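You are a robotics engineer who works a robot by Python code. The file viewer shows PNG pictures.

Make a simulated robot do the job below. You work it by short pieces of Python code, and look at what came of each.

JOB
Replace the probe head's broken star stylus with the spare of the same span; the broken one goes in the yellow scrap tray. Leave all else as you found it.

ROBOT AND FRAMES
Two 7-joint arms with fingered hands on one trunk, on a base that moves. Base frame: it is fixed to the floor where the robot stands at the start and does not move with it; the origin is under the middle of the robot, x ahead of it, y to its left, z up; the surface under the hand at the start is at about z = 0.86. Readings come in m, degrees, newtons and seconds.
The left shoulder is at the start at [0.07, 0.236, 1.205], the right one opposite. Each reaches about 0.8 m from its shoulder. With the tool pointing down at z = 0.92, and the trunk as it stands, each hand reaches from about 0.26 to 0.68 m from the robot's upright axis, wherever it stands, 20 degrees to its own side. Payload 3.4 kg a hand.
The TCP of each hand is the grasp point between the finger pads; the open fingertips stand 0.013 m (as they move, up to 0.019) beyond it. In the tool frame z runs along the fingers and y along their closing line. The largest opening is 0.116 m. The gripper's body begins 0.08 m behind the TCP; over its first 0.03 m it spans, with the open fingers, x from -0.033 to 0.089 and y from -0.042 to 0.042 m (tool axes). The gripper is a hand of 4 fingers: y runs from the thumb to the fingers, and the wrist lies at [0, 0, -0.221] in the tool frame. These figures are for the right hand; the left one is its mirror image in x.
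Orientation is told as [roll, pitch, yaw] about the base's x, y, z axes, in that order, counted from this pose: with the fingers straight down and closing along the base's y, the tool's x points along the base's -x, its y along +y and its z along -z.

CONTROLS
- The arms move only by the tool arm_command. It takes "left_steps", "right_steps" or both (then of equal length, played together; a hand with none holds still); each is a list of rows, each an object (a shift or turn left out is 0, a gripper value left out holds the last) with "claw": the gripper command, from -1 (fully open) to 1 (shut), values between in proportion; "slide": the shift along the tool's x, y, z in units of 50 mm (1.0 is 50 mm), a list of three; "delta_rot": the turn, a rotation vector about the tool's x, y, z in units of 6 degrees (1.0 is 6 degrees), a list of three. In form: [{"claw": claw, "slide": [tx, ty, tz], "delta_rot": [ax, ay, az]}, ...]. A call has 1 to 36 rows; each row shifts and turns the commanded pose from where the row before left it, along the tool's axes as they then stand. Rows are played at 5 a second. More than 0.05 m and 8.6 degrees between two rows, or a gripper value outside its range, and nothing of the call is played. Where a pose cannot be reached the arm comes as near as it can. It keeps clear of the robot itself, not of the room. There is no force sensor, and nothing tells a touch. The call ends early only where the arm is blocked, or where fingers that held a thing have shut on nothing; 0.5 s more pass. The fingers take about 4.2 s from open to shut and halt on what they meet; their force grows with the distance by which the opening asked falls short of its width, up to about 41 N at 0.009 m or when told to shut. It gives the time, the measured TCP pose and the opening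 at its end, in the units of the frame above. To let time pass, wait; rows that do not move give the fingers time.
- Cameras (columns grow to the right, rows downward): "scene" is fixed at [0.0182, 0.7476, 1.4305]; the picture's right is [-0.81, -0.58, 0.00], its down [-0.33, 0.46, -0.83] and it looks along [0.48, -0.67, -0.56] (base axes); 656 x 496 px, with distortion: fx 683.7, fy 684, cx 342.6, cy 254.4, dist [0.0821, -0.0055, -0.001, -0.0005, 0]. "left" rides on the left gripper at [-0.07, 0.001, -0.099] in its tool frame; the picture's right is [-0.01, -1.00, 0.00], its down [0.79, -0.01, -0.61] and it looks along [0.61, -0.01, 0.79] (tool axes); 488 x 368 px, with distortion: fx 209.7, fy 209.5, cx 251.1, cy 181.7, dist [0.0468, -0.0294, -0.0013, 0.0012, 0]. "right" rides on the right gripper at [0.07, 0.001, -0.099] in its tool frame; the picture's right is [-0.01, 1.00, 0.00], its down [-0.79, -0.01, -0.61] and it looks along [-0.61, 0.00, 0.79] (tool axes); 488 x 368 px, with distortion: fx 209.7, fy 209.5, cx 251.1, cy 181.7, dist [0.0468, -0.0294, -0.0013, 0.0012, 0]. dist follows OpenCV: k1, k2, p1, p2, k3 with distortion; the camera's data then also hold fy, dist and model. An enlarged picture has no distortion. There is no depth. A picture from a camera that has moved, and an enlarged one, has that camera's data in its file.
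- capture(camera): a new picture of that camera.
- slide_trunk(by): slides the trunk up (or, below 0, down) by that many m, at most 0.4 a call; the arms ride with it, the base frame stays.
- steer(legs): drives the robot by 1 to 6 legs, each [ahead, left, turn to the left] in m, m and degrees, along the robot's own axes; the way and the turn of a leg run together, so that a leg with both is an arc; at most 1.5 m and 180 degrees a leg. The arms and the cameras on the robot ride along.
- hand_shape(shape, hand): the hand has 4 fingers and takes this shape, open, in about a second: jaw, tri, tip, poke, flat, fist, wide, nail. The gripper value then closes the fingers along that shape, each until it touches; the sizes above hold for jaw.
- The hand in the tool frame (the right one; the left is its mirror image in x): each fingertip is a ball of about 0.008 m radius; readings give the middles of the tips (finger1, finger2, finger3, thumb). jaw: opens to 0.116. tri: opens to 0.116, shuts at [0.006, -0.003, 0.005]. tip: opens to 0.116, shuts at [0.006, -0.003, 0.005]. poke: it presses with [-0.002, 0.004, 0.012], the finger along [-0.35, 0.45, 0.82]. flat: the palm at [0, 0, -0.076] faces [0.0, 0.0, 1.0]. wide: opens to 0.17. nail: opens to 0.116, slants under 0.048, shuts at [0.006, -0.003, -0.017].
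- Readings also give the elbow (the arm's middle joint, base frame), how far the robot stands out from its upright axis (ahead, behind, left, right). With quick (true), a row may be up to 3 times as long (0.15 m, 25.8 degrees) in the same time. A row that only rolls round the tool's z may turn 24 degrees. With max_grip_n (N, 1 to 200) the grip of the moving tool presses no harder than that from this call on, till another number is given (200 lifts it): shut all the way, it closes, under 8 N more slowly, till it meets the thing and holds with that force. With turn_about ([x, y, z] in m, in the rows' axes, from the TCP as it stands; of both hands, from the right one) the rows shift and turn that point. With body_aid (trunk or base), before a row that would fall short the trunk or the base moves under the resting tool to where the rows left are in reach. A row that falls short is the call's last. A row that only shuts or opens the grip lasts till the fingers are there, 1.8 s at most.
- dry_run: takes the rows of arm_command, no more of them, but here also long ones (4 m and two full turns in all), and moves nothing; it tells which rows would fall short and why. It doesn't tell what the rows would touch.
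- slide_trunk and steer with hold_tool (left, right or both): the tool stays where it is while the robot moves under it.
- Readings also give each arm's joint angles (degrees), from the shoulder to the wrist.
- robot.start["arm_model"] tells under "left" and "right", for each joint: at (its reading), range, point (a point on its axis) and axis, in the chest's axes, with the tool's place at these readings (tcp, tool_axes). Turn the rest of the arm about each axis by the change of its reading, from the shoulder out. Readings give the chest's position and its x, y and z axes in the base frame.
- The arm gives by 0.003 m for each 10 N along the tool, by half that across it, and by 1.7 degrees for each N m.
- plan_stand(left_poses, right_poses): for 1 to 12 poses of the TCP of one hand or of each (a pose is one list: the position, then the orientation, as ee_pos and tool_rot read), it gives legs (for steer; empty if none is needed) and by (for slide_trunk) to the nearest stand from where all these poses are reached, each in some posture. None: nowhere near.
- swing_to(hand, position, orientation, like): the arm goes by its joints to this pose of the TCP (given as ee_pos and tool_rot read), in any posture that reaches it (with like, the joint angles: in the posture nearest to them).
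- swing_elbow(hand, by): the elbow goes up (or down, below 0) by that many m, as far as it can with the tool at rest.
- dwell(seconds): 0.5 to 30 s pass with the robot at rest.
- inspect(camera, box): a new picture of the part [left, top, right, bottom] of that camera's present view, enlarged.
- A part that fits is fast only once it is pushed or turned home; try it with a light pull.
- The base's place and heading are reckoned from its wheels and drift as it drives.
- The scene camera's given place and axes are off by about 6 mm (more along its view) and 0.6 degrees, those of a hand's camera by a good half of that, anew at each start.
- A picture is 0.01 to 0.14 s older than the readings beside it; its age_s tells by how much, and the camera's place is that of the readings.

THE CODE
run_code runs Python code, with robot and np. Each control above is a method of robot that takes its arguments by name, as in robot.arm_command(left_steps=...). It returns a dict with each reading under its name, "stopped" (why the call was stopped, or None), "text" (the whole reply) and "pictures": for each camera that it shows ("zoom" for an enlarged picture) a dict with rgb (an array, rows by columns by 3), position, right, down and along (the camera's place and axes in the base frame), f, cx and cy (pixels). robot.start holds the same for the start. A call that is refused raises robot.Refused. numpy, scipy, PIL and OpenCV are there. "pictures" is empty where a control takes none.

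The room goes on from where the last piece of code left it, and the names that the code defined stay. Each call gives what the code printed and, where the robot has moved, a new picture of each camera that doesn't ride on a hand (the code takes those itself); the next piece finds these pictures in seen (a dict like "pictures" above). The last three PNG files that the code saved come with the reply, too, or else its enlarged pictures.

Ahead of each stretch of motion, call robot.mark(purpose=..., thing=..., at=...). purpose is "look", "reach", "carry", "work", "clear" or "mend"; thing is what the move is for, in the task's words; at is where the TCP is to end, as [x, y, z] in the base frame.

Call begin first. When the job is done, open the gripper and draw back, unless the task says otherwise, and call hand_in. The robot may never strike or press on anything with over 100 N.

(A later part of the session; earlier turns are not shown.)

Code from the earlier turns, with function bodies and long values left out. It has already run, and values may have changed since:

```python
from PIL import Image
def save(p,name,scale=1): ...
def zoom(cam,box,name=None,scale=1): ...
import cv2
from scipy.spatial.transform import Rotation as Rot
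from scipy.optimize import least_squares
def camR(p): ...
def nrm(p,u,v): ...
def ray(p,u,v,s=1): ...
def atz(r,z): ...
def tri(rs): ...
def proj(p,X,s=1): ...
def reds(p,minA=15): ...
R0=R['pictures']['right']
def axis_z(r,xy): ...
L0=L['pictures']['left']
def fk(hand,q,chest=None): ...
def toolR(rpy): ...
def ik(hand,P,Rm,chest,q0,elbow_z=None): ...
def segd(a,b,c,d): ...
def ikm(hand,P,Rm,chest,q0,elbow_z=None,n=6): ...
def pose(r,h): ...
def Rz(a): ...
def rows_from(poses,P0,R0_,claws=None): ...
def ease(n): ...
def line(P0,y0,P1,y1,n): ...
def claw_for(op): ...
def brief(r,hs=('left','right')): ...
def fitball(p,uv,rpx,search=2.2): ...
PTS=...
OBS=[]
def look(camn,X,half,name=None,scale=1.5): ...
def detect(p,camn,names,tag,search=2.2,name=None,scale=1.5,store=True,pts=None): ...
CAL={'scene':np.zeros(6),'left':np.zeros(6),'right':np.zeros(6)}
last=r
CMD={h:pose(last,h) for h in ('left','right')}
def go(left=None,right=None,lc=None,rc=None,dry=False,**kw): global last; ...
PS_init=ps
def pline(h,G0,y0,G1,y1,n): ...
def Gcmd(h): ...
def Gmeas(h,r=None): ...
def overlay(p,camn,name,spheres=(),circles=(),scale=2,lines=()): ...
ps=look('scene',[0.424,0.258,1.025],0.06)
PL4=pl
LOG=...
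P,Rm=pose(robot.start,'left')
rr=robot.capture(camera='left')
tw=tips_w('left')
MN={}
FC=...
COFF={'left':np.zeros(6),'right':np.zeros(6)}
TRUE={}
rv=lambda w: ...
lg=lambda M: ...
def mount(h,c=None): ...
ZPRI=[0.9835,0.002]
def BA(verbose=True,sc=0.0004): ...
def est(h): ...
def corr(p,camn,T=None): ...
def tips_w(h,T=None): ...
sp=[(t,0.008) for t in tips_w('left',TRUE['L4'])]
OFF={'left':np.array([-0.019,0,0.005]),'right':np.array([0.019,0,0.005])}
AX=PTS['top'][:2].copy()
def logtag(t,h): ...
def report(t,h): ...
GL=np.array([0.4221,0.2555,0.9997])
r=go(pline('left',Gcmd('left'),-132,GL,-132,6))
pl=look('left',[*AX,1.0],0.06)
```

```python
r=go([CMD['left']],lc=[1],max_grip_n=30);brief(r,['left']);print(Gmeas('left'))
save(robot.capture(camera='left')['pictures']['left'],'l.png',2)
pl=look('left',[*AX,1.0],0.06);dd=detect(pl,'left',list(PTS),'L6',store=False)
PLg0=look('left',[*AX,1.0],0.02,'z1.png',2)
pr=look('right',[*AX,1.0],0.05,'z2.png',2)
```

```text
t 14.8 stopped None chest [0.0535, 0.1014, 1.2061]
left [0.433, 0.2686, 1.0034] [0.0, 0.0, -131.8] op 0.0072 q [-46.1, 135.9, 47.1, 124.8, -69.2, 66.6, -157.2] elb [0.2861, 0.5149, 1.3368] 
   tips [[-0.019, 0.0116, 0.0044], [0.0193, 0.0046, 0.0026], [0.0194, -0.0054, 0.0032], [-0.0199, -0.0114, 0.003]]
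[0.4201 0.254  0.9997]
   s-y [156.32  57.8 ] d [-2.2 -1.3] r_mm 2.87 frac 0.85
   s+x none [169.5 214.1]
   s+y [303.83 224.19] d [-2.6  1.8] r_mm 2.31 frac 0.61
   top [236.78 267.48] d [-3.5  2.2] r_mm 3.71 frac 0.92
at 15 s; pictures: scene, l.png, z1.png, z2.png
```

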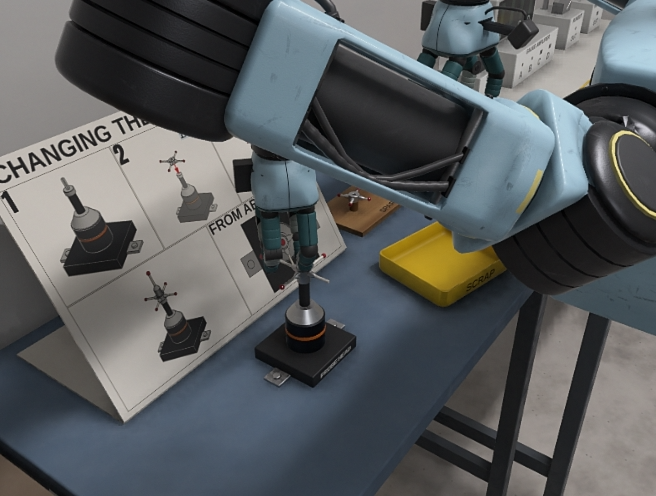

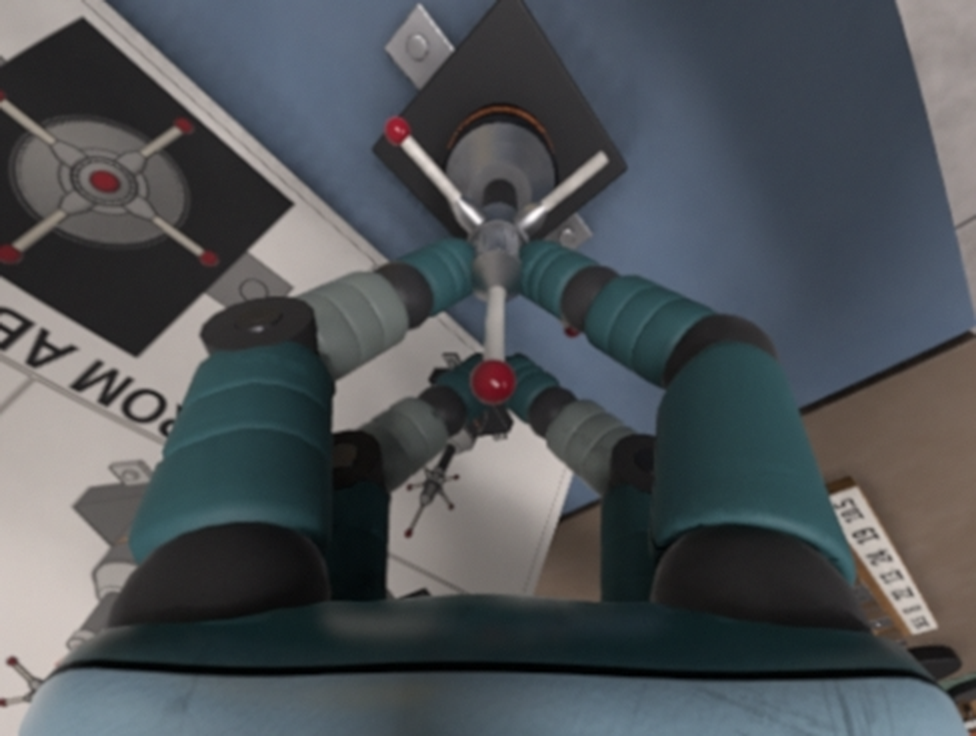

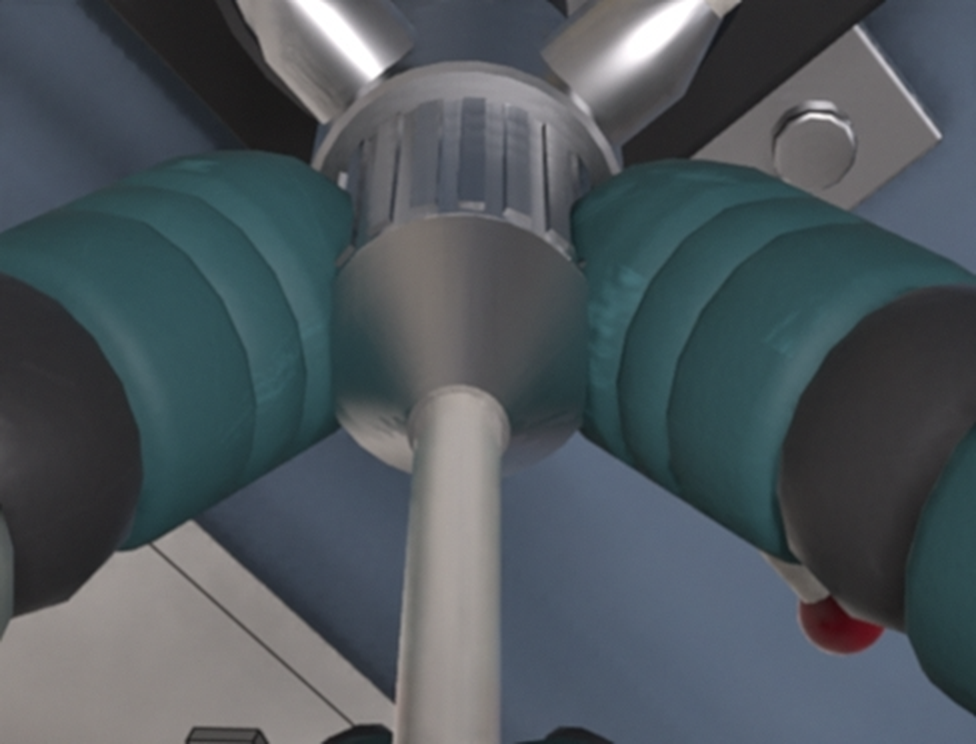

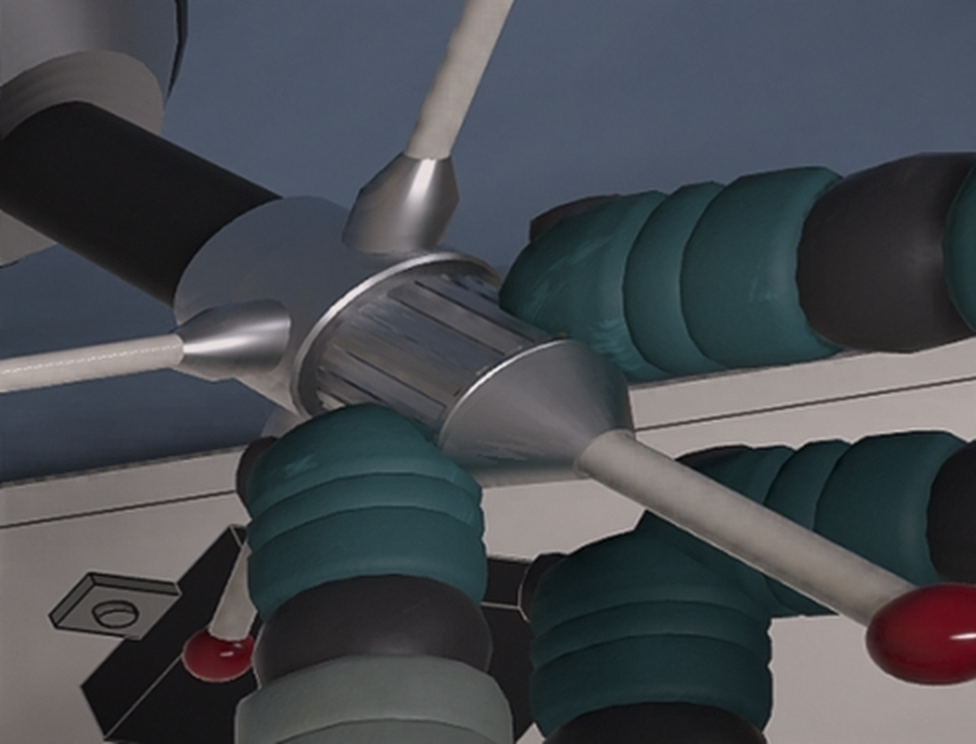

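```python
def turn(h,G0,y0,G1,y1,step=8.4):
    n=int(np.ceil(abs(y1-y0)/step))+1
    return pline(h,G0,y0,G1,y1,max(n,3))
lp=turn('left',GL,-132,GL+[0,0,0.0002],-42)
robot.mark(purpose='work',thing='centre stylus (unscrew)',at=lp[-1][0].tolist())
r=go(lp);brief(r,['left']);print(Gmeas('left'))
save(robot.capture(camera='left')['pictures']['left'],'l.png',2)
pl=look('left',[*AX,1.0],0.06);dd=detect(pl,'left',list(PTS),'L6',store=False)
PLg1=look('left',[*AX,1.0],0.02,'z1.png',2)
SBOX=[262,208,346,292]
ps=zoom('scene',SBOX);dd=detect(ps,'scene',list(PTS),'S',store=False,name='z2.png')
```

```text
t 17.7 stopped None chest [0.0527, 0.1006, 1.2041]
left [0.4074, 0.2675, 1.003] [0.2, 0.1, -42.1] op 0.0071 q [-41.6, 136.1, 44.3, 130.5, -68.3, 64.3, -64.3] elb [0.2767, 0.5115, 1.3487] 
   tips [[-0.019, 0.0116, 0.0044], [0.0193, 0.0046, 0.0026], [0.0194, -0.0054, 0.0032], [-0.0173, -0.0111, 0.0031]]
[0.421  0.2555 0.9992]
   s-y [331.18  76.91] d [-1.  -0.1] r_mm 2.87 frac 0.78
   s+x [150.97  64.06] d [-1.9  0.6] r_mm 2.91 frac 0.85
   s+y none [163.9 218.9]
   top [231.39 272.78] d [-3.1  2.1] r_mm 3.81 frac 0.86
   s-y none [443. 283.]
   s+x none [170.1 308.6]
   s+y [198.09 472.78] d [0.2 0.9] r_mm 2.80 frac 1.00
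   top [314.99  99.22] d [-0.4  0.9] r_mm 3.58 frac 0.89
at 18 s; pictures: scene, l.png, z1.png, z2.png
```

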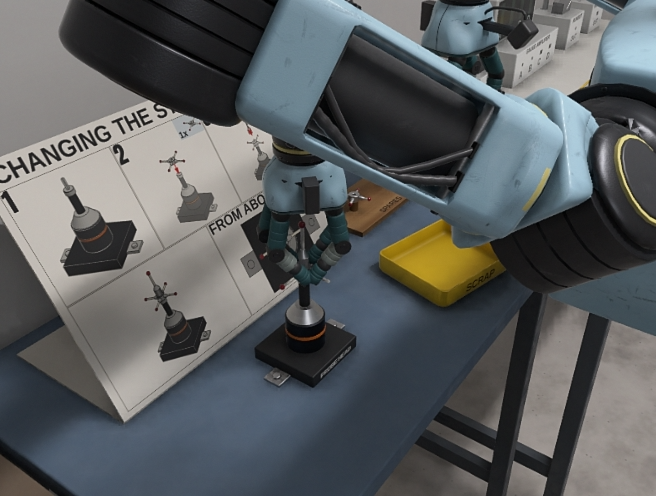

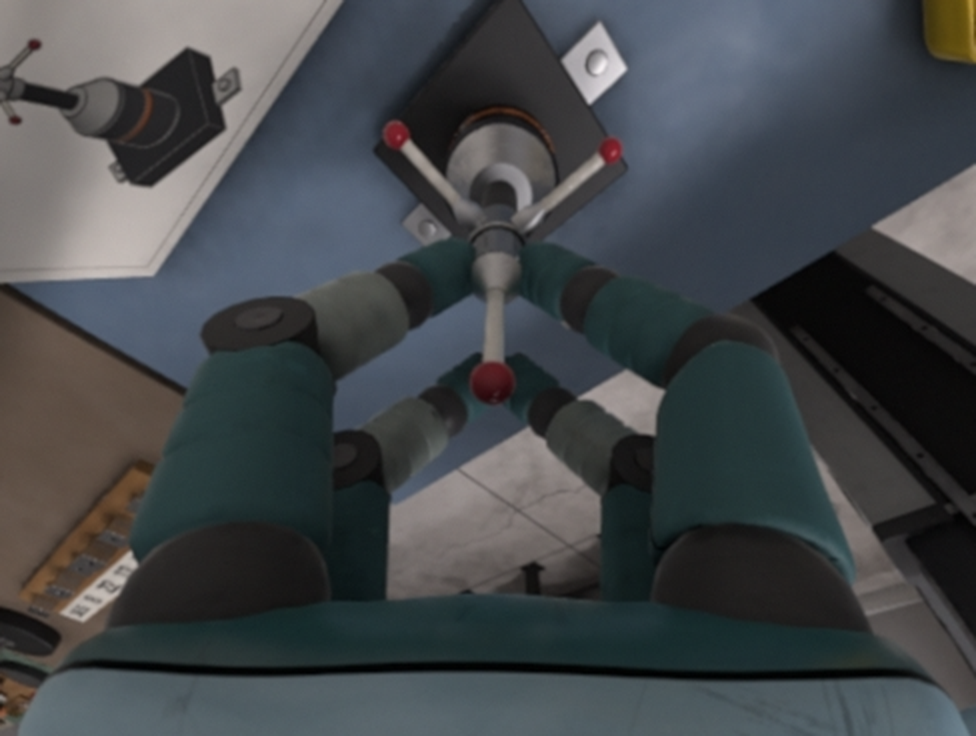

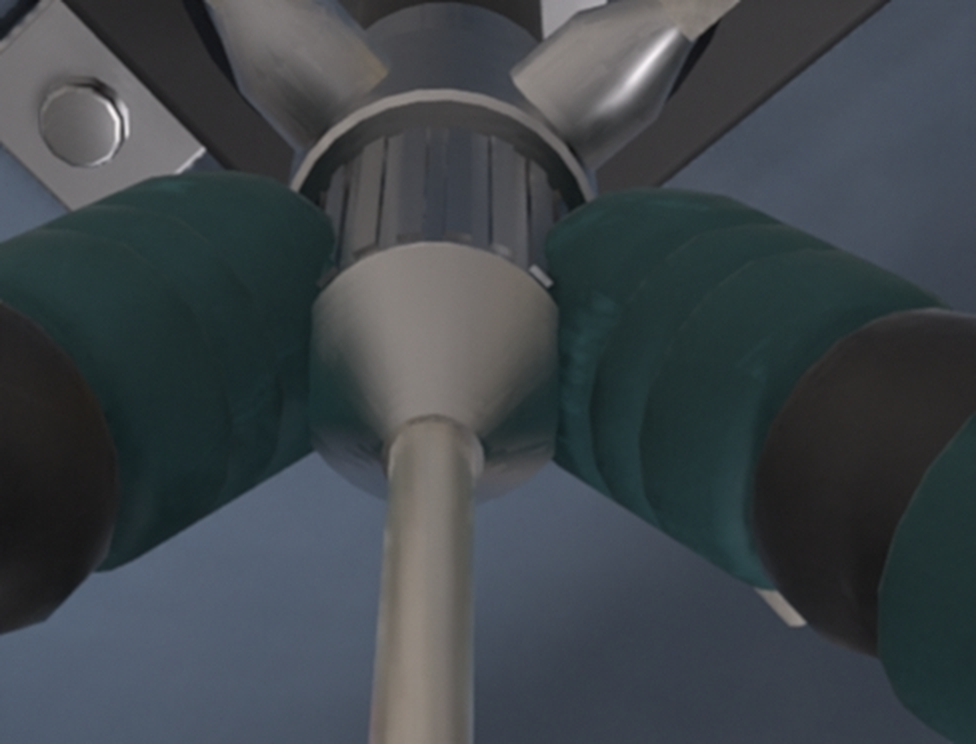

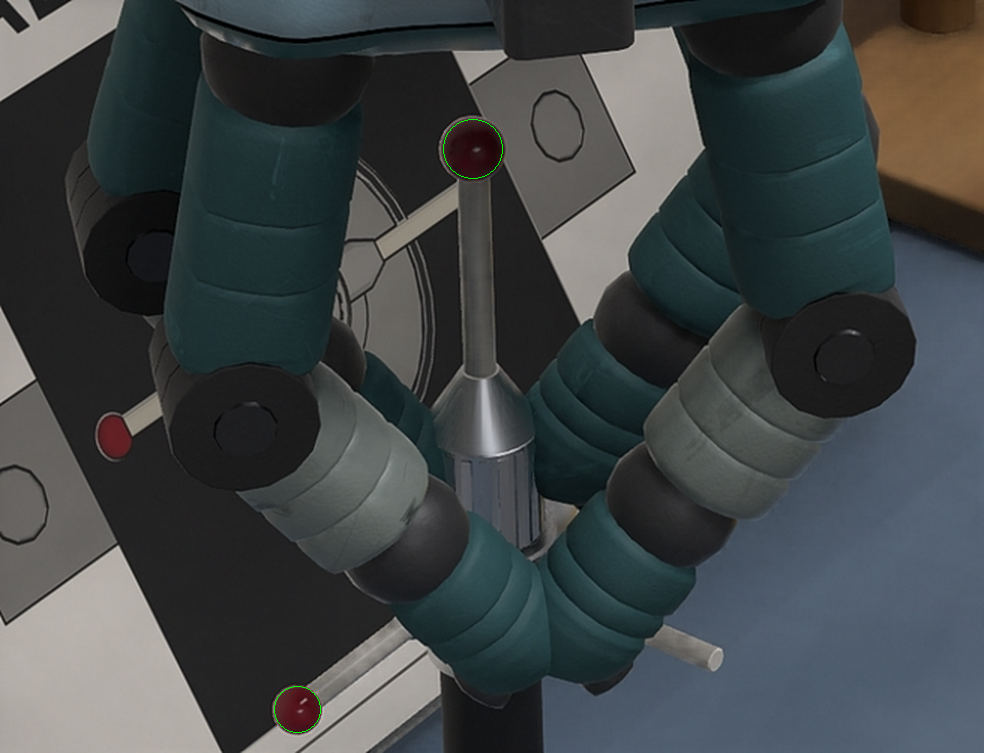

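```python
def unwrap(p,h,c=(-0.0187,0.0003),z0=-0.002,z1=0.017,rad=0.0075):
    m=mount(h);th=np.radians(np.linspace(-70,70,841));zz=np.linspace(z0,z1,150)
    sg=-1 if h=='left' else 1
    X=np.stack(np.broadcast_arrays(c[0]+sg*rad*np.cos(th)[None],c[1]+sg*rad*np.sin(th)[None],zz[:,None]),-1)
    v=(X-m[0])@m[1];u=(v[...,0]/v[...,2]*p['f']+p['cx']).astype(np.float32);w=(v[...,1]/v[...,2]*p['f']+p['cy']).astype(np.float32)
    return cv2.remap(p['rgb'],u,w,cv2.INTER_CUBIC)
def stretch(a):
    a=a.astype(float);lo,hi=np.percentile(a,[1,99.5]);return np.clip((a-lo)/(hi-lo)*255,0,255).astype(np.uint8)
Image.fromarray(np.vstack([stretch(unwrap(p,'left')) for p in (PLg0,PLg1)])).save('z1.png')
def scene_d(p,names=('top','s+y','s-y','s+x')):
    return detect(p,'scene',names,'S',store=False)
scene_d(PS_init)
for k in range(3): scene_d(zoom('scene',SBOX),('top','s+y'))
pr=look('right',[*AX,1.0],0.05,'z2.png',2)
```

```text
top [324.66 109.52] d [ 0.  -0.1] r_mm 3.69 frac 0.92
   s+y [213.78 462.4 ] d [0.1 0.1] r_mm 2.79 frac 1.00
   s-y [445.   284.08] d [-0.1  0.1] r_mm 2.80 frac 0.64
   s+x [187.53 308.12] d [ 0.2 -0.1] r_mm 2.76 frac 0.77
   top [315.12  99.28] d [-0.3  1. ] r_mm 3.59 frac 0.84
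   s+y [198.09 472.79] d [0.2 0.9] r_mm 2.80 frac 1.00
   top [314.97  99.29] d [-0.5  1. ] r_mm 3.59 frac 0.84
   s+y [198.07 472.78] d [0.2 0.9] r_mm 2.80 frac 1.00
   top [314.97  99.17] d [-0.5  0.9] r_mm 3.59 frac 0.82
   s+y [198.09 472.79] d [0.2 0.9] r_mm 2.80 frac 1.00
at 18 s; pictures: z1.png, z2.png
```

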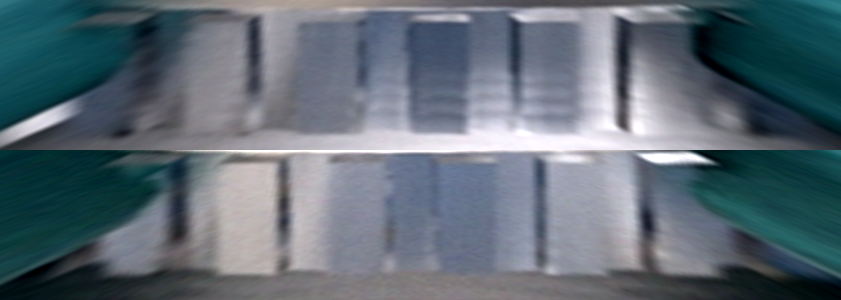

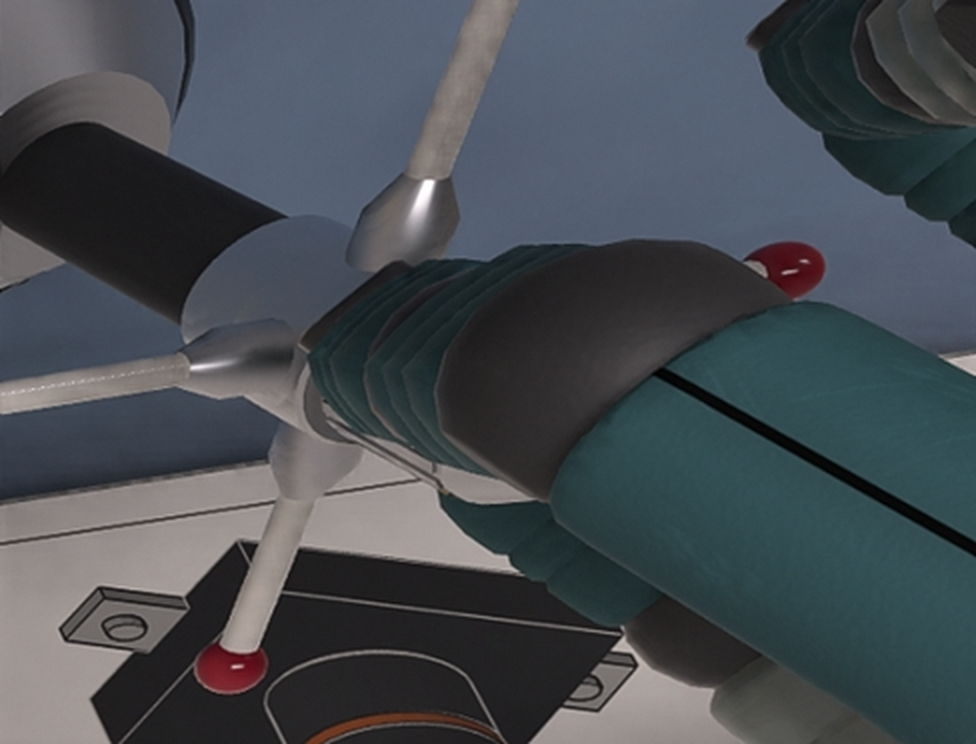

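```python
def sview(name=None): return look('scene',[0.424,0.255,1.005],0.05,name)
scene_d(sview(),('top','s+y'))
KBOX=[215,100,283,168]
lp=turn('left',Gcmd('left'),-42,GL+[0,0,0.0007],186)
if go(lp,dry=True):
    robot.mark(purpose='work',thing='centre stylus (unscrew)',at=lp[-1][0].tolist())
    r=go(lp);brief(r,['left']);print(Gmeas('left'))
    pl=look('left',[*AX,1.0],0.06);dd=detect(pl,'left',list(PTS),'L6',store=False)
    PLg2=zoom('left',KBOX,'z1.png',2)
    Image.fromarray(np.vstack([stretch(unwrap(p,'left')) for p in (PLg0,PLg1,PLg2)])).save('z3.png')
    scene_d(sview('z2.png'))
```

```text
top [324.19 110.69] d [-0.4  1.1] r_mm 3.60 frac 0.76
   s+y [213.74 463.  ] d [0.1 0.7] r_mm 2.80 frac 1.00
every row is in reach
left fingertips at the last pose, as now bent (base frame): [[0.422, 0.242, 1.0], [0.459, 0.253, 1.001], [0.458, 0.263, 1.001], [0.421, 0.265, 1.001]]
t 24.0 stopped None chest [0.0524, 0.1009, 1.2041]
left [0.4405, 0.258, 1.0037] [0.3, 0.0, -173.8] op 0.0077 q [-42.9, 142.4, 43.3, 122.5, -63.9, 61.7, 159.1] elb [0.2901, 0.4894, 1.3633] 
   tips [[-0.0185, 0.0108, 0.0034], [0.0193, 0.0046, 0.0026], [0.0194, -0.0054, 0.0032], [-0.0186, -0.012, 0.0028]]
[0.422  0.2566 1.0006]
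   s-y [129.91 136.37] d [0.3 0.2] r_mm 2.66 frac 0.82
   s+x none [231.4 239.4]
   s+y [352.74 162.75] d [2.4 0.6] r_mm 2.67 frac 0.81
   top [240.11 266.39] d [0.6 3.8] r_mm 3.78 frac 1.00
   top [325.13 106.84] d [ 0.5 -2.7] r_mm 3.62 frac 0.56
   s+y [214.04 462.44] d [0.4 0.1] r_mm 2.79 frac 1.00
   s-y [444.99 283.86] d [-0.1 -0.1] r_mm 2.78 frac 0.64
   s+x [187.43 308.81] d [0.1 0.6] r_mm 2.75 frac 0.45
at 24 s; pictures: scene, z1.png, z3.png, z2.png
```

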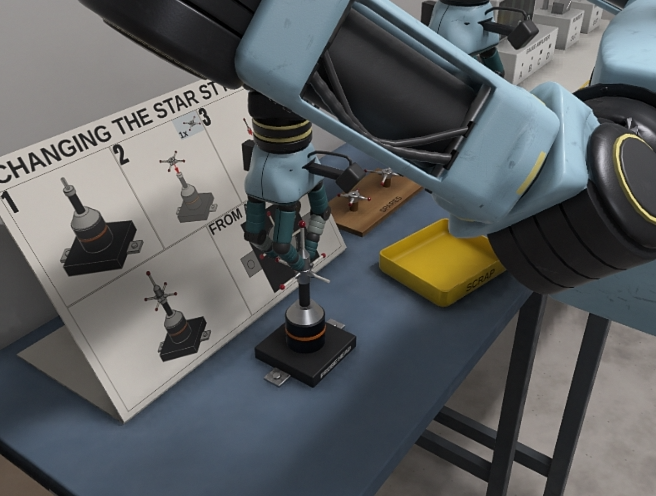

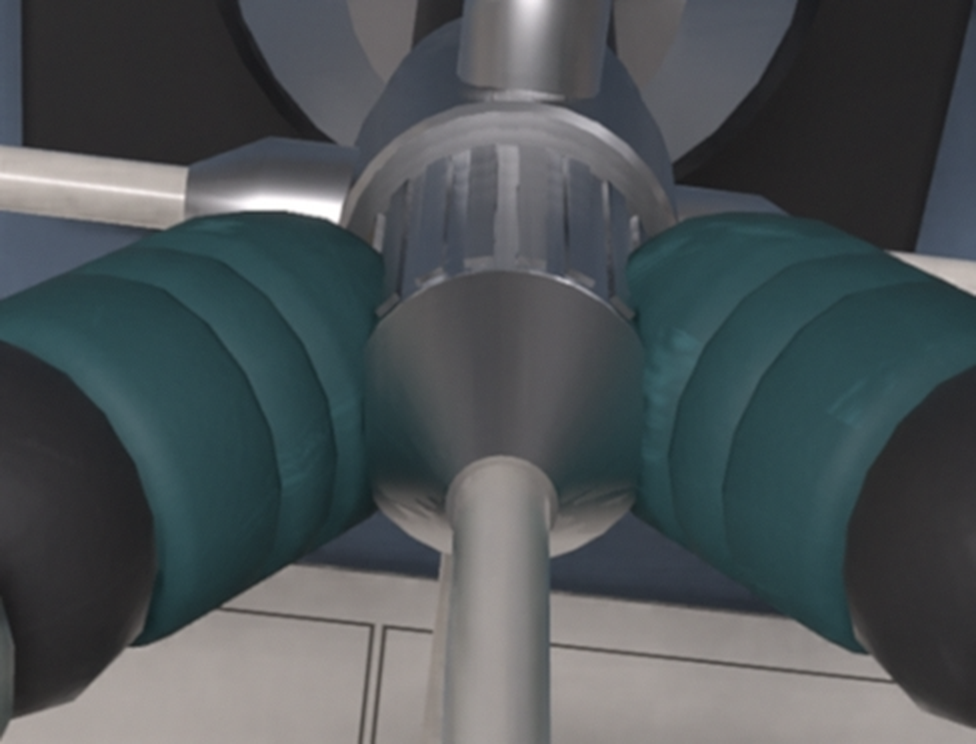

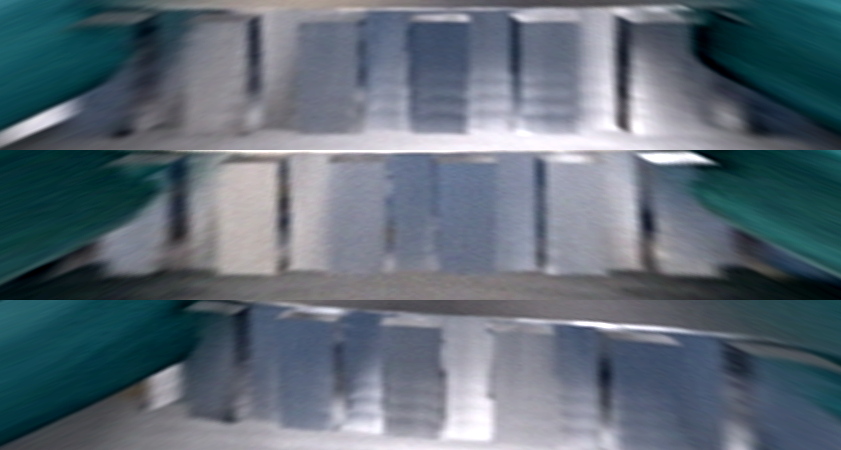

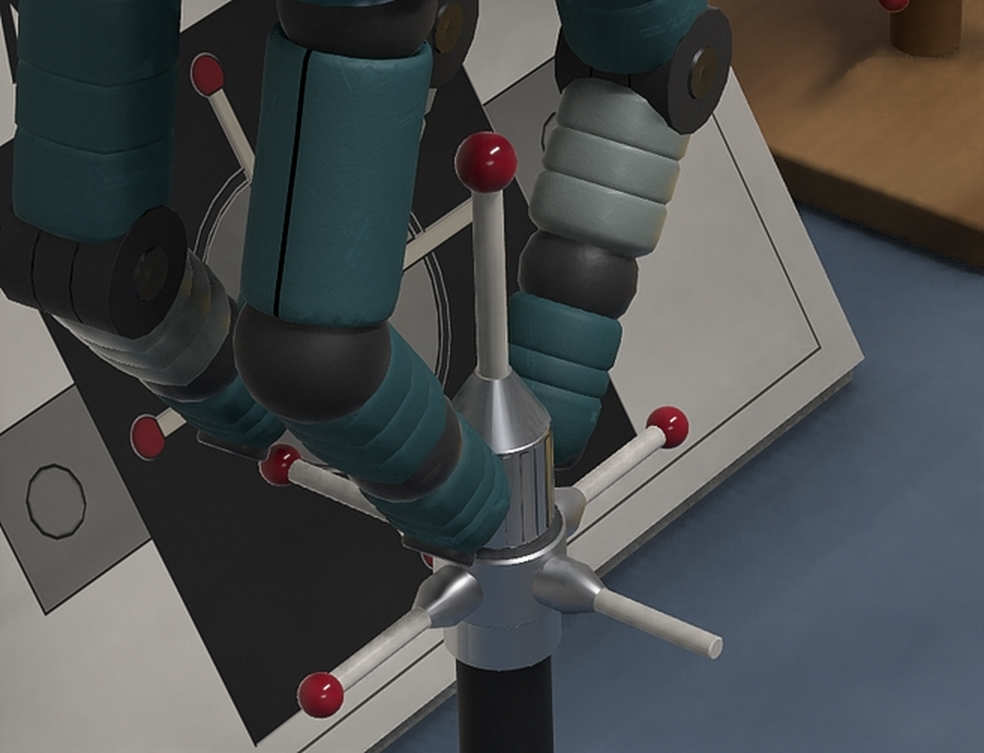

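```python
YAW={'left':186.,'right':-10.}
def spin(h,dyaw,step,dz=0.,pre=None,post=None,dry=False,**kw):
    """turn about the pinch point; pre/post: grip-only rows"""
    global last
    n=int(np.ceil(abs(dyaw)/step))+1;s=np.diff(np.r_[0,ease(n)])
    rows=[]
    if pre is not None: rows.append({'claw':pre})
    for k in s:
        row={'delta_rot':[0,0,-dyaw*k/6]}
        if dz: row['slide']=[0,0,-dz*k/0.05]
        rows.append(row)
    if post is not None: rows.append({'claw':post})
    a={h+'_steps':rows,'turn_about':OFF[h].tolist()}
    if dry: d=robot.dry_run(**a);print(d['text']);return 'every row is in reach' in d['text']
    r=robot.arm_command(**a,**kw);last=r
    G=Gcmd(h)+[0,0,dz];YAW[h]+=dyaw;Rm=CMD[h][1]@Rz(-dyaw);CMD[h]=(G-Rm@OFF[h],Rm)
    if r['stopped']: print('STOPPED',r['text'])
    return r
try:
    ok=spin('left',-318,19,pre=claw_for(0.028),dry=True)
    if ok:
        robot.mark(purpose='work',thing='centre stylus (unscrew, new hold)',at=[0.4348,0.2696,1.005])
        r=spin('left',-318,19,pre=claw_for(0.028));brief(r,['left']);print(Gmeas('left'),Gcmd('left'))
        pl=look('left',[*AX,1.0],0.06);dd=detect(pl,'left',list(PTS),'L6',store=False,name='z1.png',scale=2)
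        scene_d(sview('z2.png'))
except robot.Refused as e: print('refused',e)
```

```text
every row is in reach
left fingertips at the last pose, as now bent (base frame): [[0.429, 0.247, 1.001], [0.45, 0.279, 1.001], [0.443, 0.286, 1.001], [0.412, 0.262, 1.001]]
refused row 2 steps farther than a row can; nothing moved
at 24 s; pictures: scene
```

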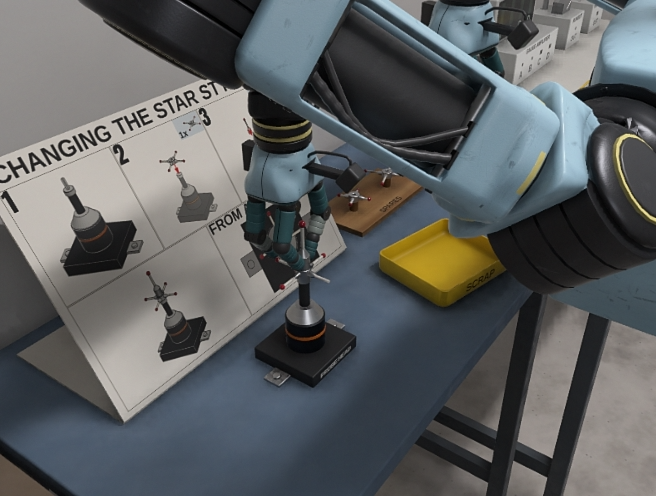

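```python
r=spin('left',-318,15,pre=claw_for(0.028),quick=True);brief(r,['left']);print(Gmeas('left'),Gcmd('left'))
pl=look('left',[*AX,1.0],0.06);dd=detect(pl,'left',list(PTS),'L6',store=False,name='z1.png',scale=2)
scene_d(sview('z2.png'))
```

```text
t 30.0 stopped None chest [0.0528, 0.1004, 1.204]
left [0.4339, 0.268, 1.0039] [-0.1, -0.1, -132.0] op 0.0273 q [-51.5, 132.9, 53.2, 124.6, -72.1, 71.0, -156.0] elb [0.288, 0.5197, 1.3167] 
   tips [[-0.019, 0.0215, 0.0052], [0.0205, 0.0213, 0.0046], [0.0194, -0.022, 0.005], [-0.0188, -0.0221, 0.005]]
[0.421  0.2542 0.9988] [0.4221 0.2555 1.0004]
   s-y [159.54  61.28] d [0.9 3.5] r_mm 2.88 frac 0.85
   s+x [170.47 217.4 ] d [0.8 3. ] r_mm 2.61 frac 0.79
   s+y [309.1  225.31] d [1.1 2.5] r_mm 2.41 frac 0.80
   top [243.58 271.6 ] d [2.4 6.5] r_mm 3.72 frac 1.00
   top none [324.6 109.6]
   s+y [213.82 463.12] d [0.2 0.8] r_mm 2.76 frac 0.91
   s-y [445.01 283.8 ] d [-0.  -0.2] r_mm 2.77 frac 0.65
   s+x none [187.4 308.2]
at 30 s; pictures: scene, z1.png, z2.png
```

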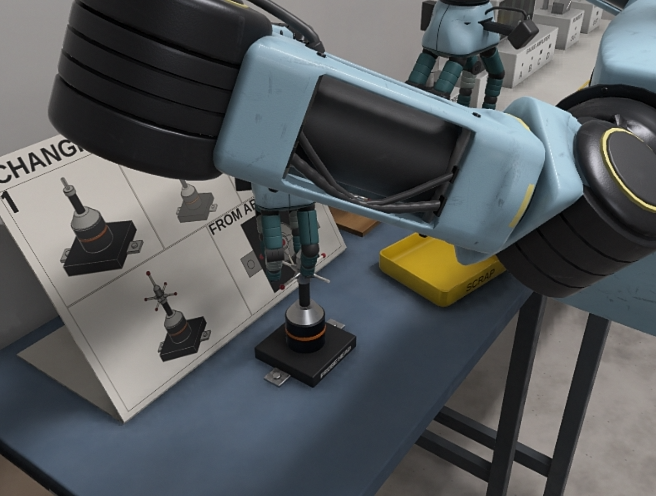

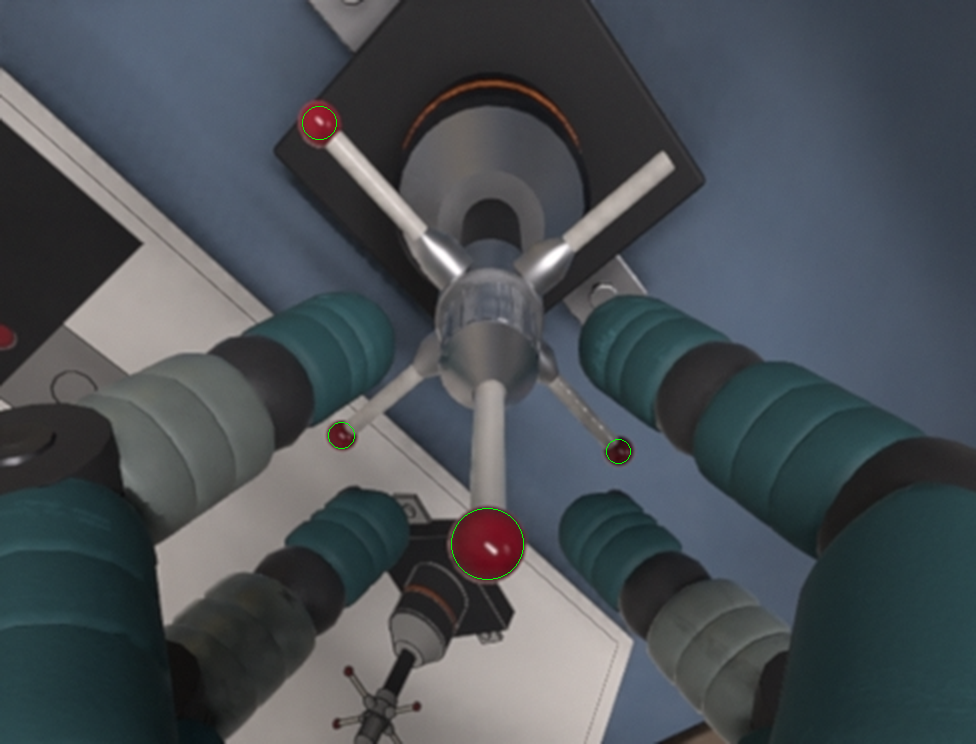

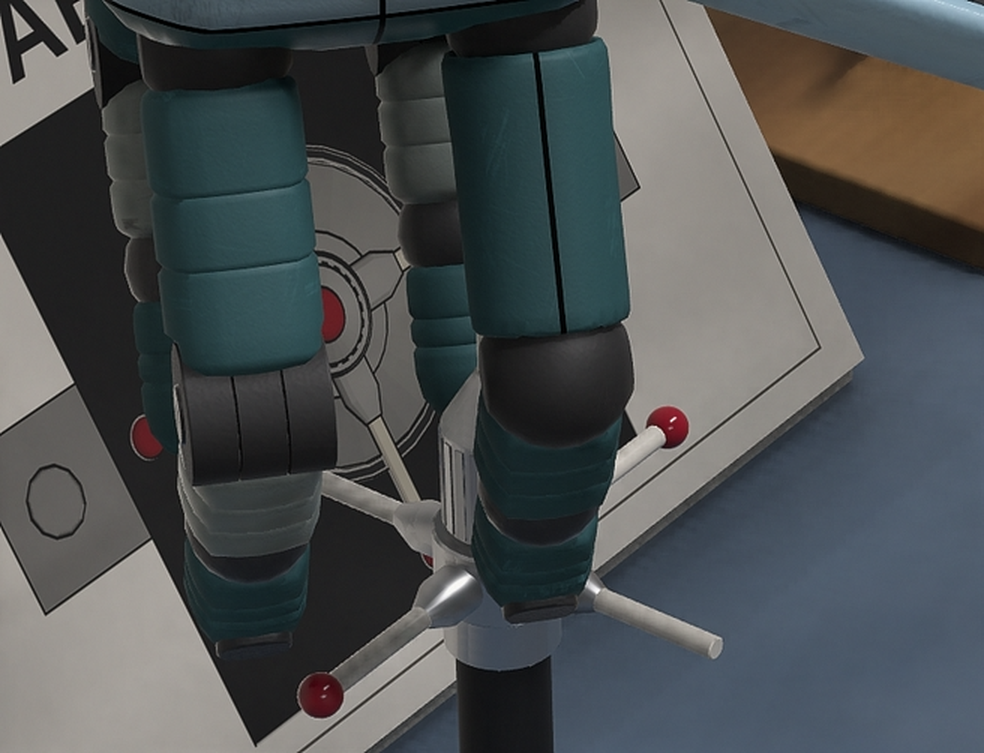

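```python
TOP0=fitball(PS_init,[324.66,109.52],20)['uv']
def rise(name='z2.png',guess=0.0):
    p=sview(name);pc=corr(p,'scene');J=(proj(pc,PTS['top']+[0,0,0.001])-proj(pc,PTS['top']))
    b=fitball(p,TOP0+J*guess,20)
    if b is None: print('top not found');return None
    d=b['uv']-TOP0;h=d[1]/J[1];print('rise mm %.2f side px %.1f frac %.2f'%(h,d[0]-h*J[0],b['frac']));return h
robot.mark(purpose='work',thing='centre stylus (unscrew)',at=[0.441,0.2575,1.007])
r=spin('left',318,10,dz=0.0018,pre=1,quick=True,max_grip_n=20);brief(r,['left']);print(Gmeas('left'),Gcmd('left'))
rise(guess=1.2);p=zoom('left',KBOX,'z1.png',2)
```

```text
t 38.3 stopped None chest [0.0525, 0.1009, 1.2039]
left [0.4396, 0.2564, 1.0061] [0.3, -0.1, -173.7] op 0.0059 q [-43.9, 141.2, 44.9, 122.5, -64.8, 63.3, 159.7] elb [0.2875, 0.4938, 1.3522] 
   tips [[-0.0185, 0.0107, 0.0046], [0.0185, 0.0051, 0.0026], [0.018, -0.0052, 0.0035], [-0.0193, -0.0117, 0.0036]]
[0.4208 0.2548 1.002 ] [0.4221 0.2555 1.0022]
rise mm 1.30 side px 0.3 frac 0.61
at 38 s; pictures: scene, z2.png, z1.png
```

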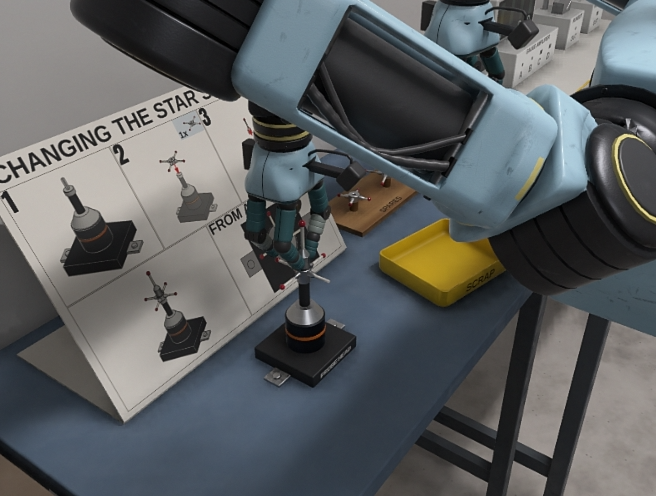

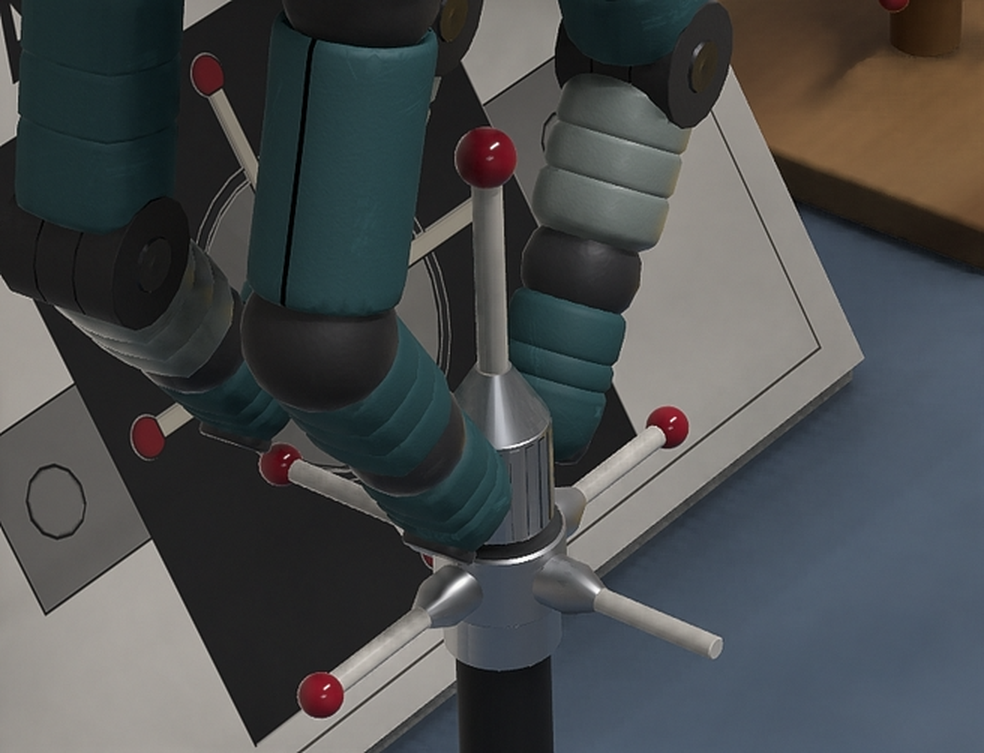

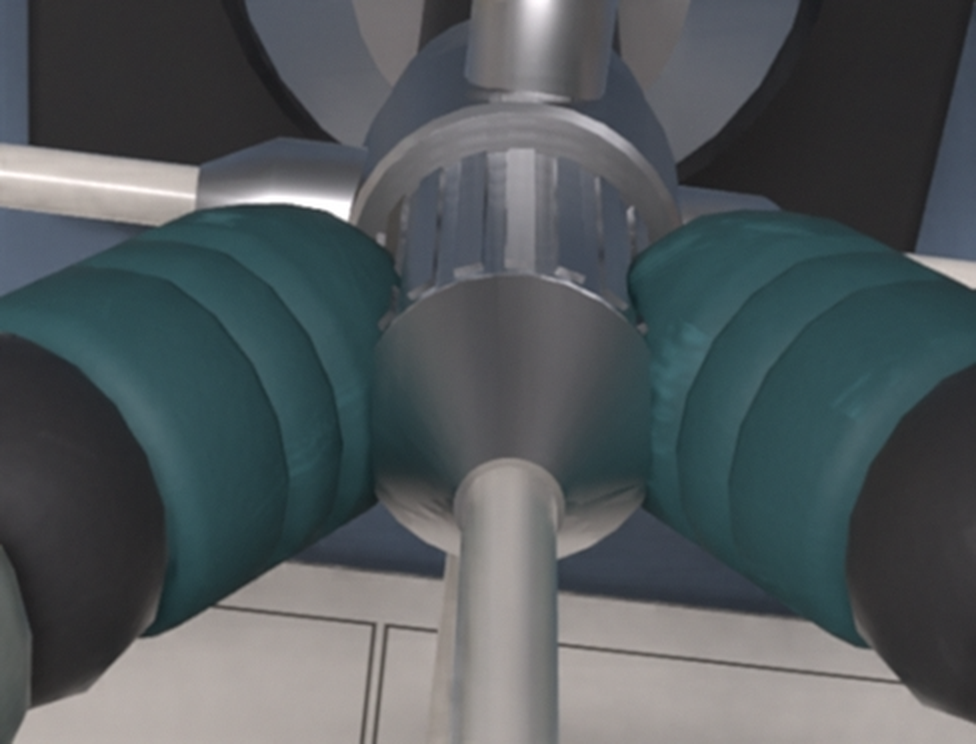

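```python
H=[0.62,1.30]
def cycle_off():
    robot.mark(purpose='work',thing='centre stylus (unscrew)',at=(CMD['left'][0]+[0,0,0.0006]).tolist())
    r=spin('left',-318,15,dz=(GL[2]+H[-1]*1e-3)-Gcmd('left')[2],pre=claw_for(0.028),quick=True)
    if r['stopped']: return False
    pl=look('left',[*AX,1.0],0.06);pts=dict(PTS);pts['top']=PTS['top']+[0,0,H[-1]*1e-3]
    dd=detect(pl,'left',['top','s-y'],'L',store=False,pts=pts)
    if 'top' not in dd or np.linalg.norm(dd['top']['uv']-proj(corr(pl,'left'),pts['top']))>9: save(pl,'z1.png',2);return False
    r=spin('left',318,10,dz=0.0021,pre=1,quick=True)
    print(r['t'],r['left_opening'],r['left_joint angles'],Gmeas('left'))
    h=rise(guess=H[-1]+1);p=zoom('left',KBOX,'z1.png',2)
    if h is None or r['stopped']: return False
    H.append(h);return 0.35<H[-1]-H[-2]<1.0
for k in range(2):
    if not cycle_off(): print('halt');break
print(H)
```

```text
top [247.26 270.23] d [ 2.  -1.2] r_mm 3.66 frac 1.00
   s-y [164.1   60.58] d [1.7 0.8] r_mm 2.83 frac 0.86
53.1 0.0072 [-45.0, 140.2, 46.4, 122.7, -65.9, 64.6, 160.5] [0.4213 0.2547 1.0028]
rise mm 1.99 side px 0.3 frac 0.53
   top [243.37 272.35] d [4.8 1.4] r_mm 3.68 frac 1.00
   s-y [158.83  58.71] d [3.  0.9] r_mm 2.84 frac 0.85
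67.7 0.0066 [-43.3, 141.3, 44.6, 122.7, -64.5, 63.1, 159.8] [0.421  0.2536 1.0021]
rise mm 2.70 side px 0.3 frac 0.60
[0.62, 1.3, np.float64(1.9883938944963524), np.float64(2.7008099894258244)]
at 68 s; pictures: scene, z2.png, z1.png
```

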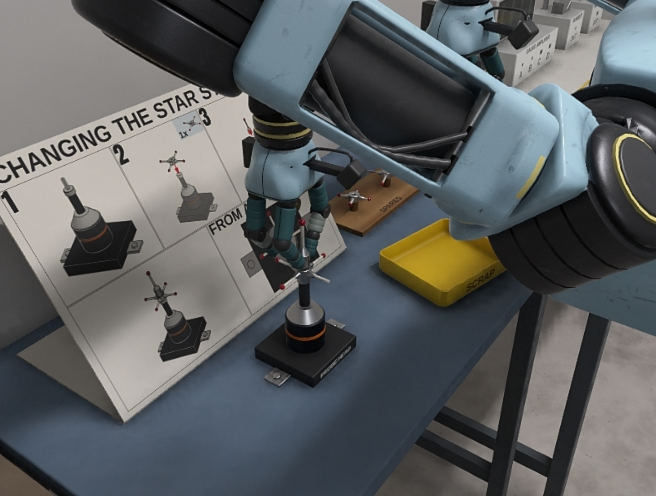

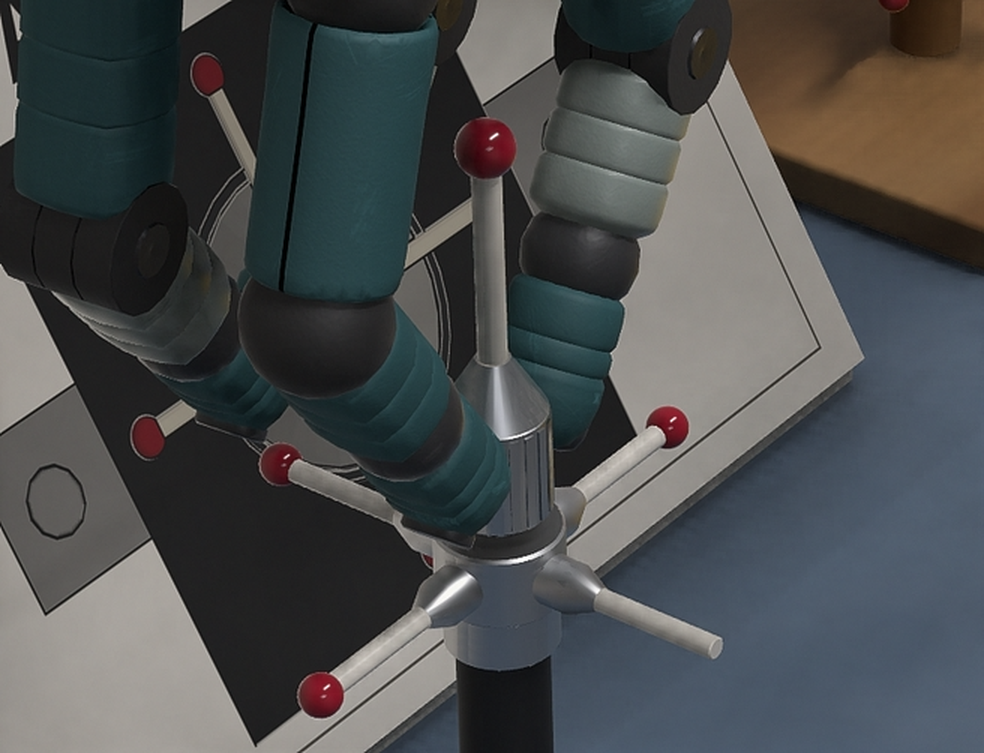

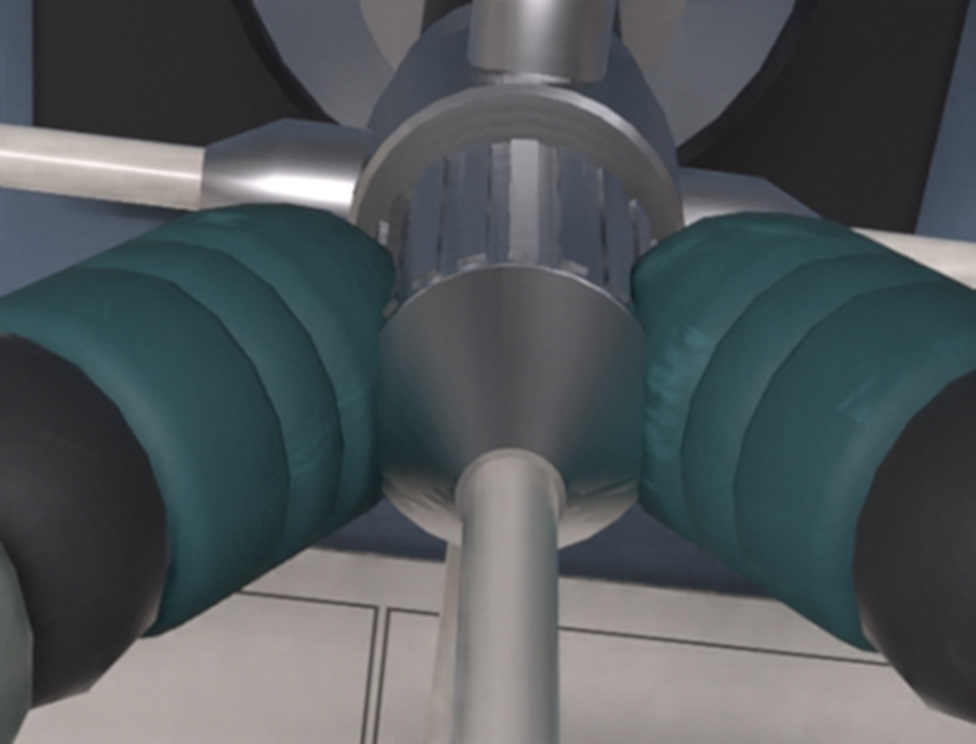

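```python
for k in range(2):
    if not cycle_off(): print('halt');break
print(H)
```

```text
top [239.21 274.97] d [ 2.6 -1.2] r_mm 3.61 frac 1.00
   s-y [155.58  60.37] d [2.8 1.8] r_mm 2.84 frac 0.89
82.5 0.0079 [-44.2, 140.9, 46.2, 122.2, -64.9, 64.7, 160.5] [0.4215 0.2545 1.0072]
rise mm 9.06 side px -16.0 frac 0.58
halt
[0.62, 1.3, np.float64(1.9883938944963524), np.float64(2.7008099894258244), np.float64(9.063772767903595)]
at 82 s; pictures: scene, z2.png, z1.png
```

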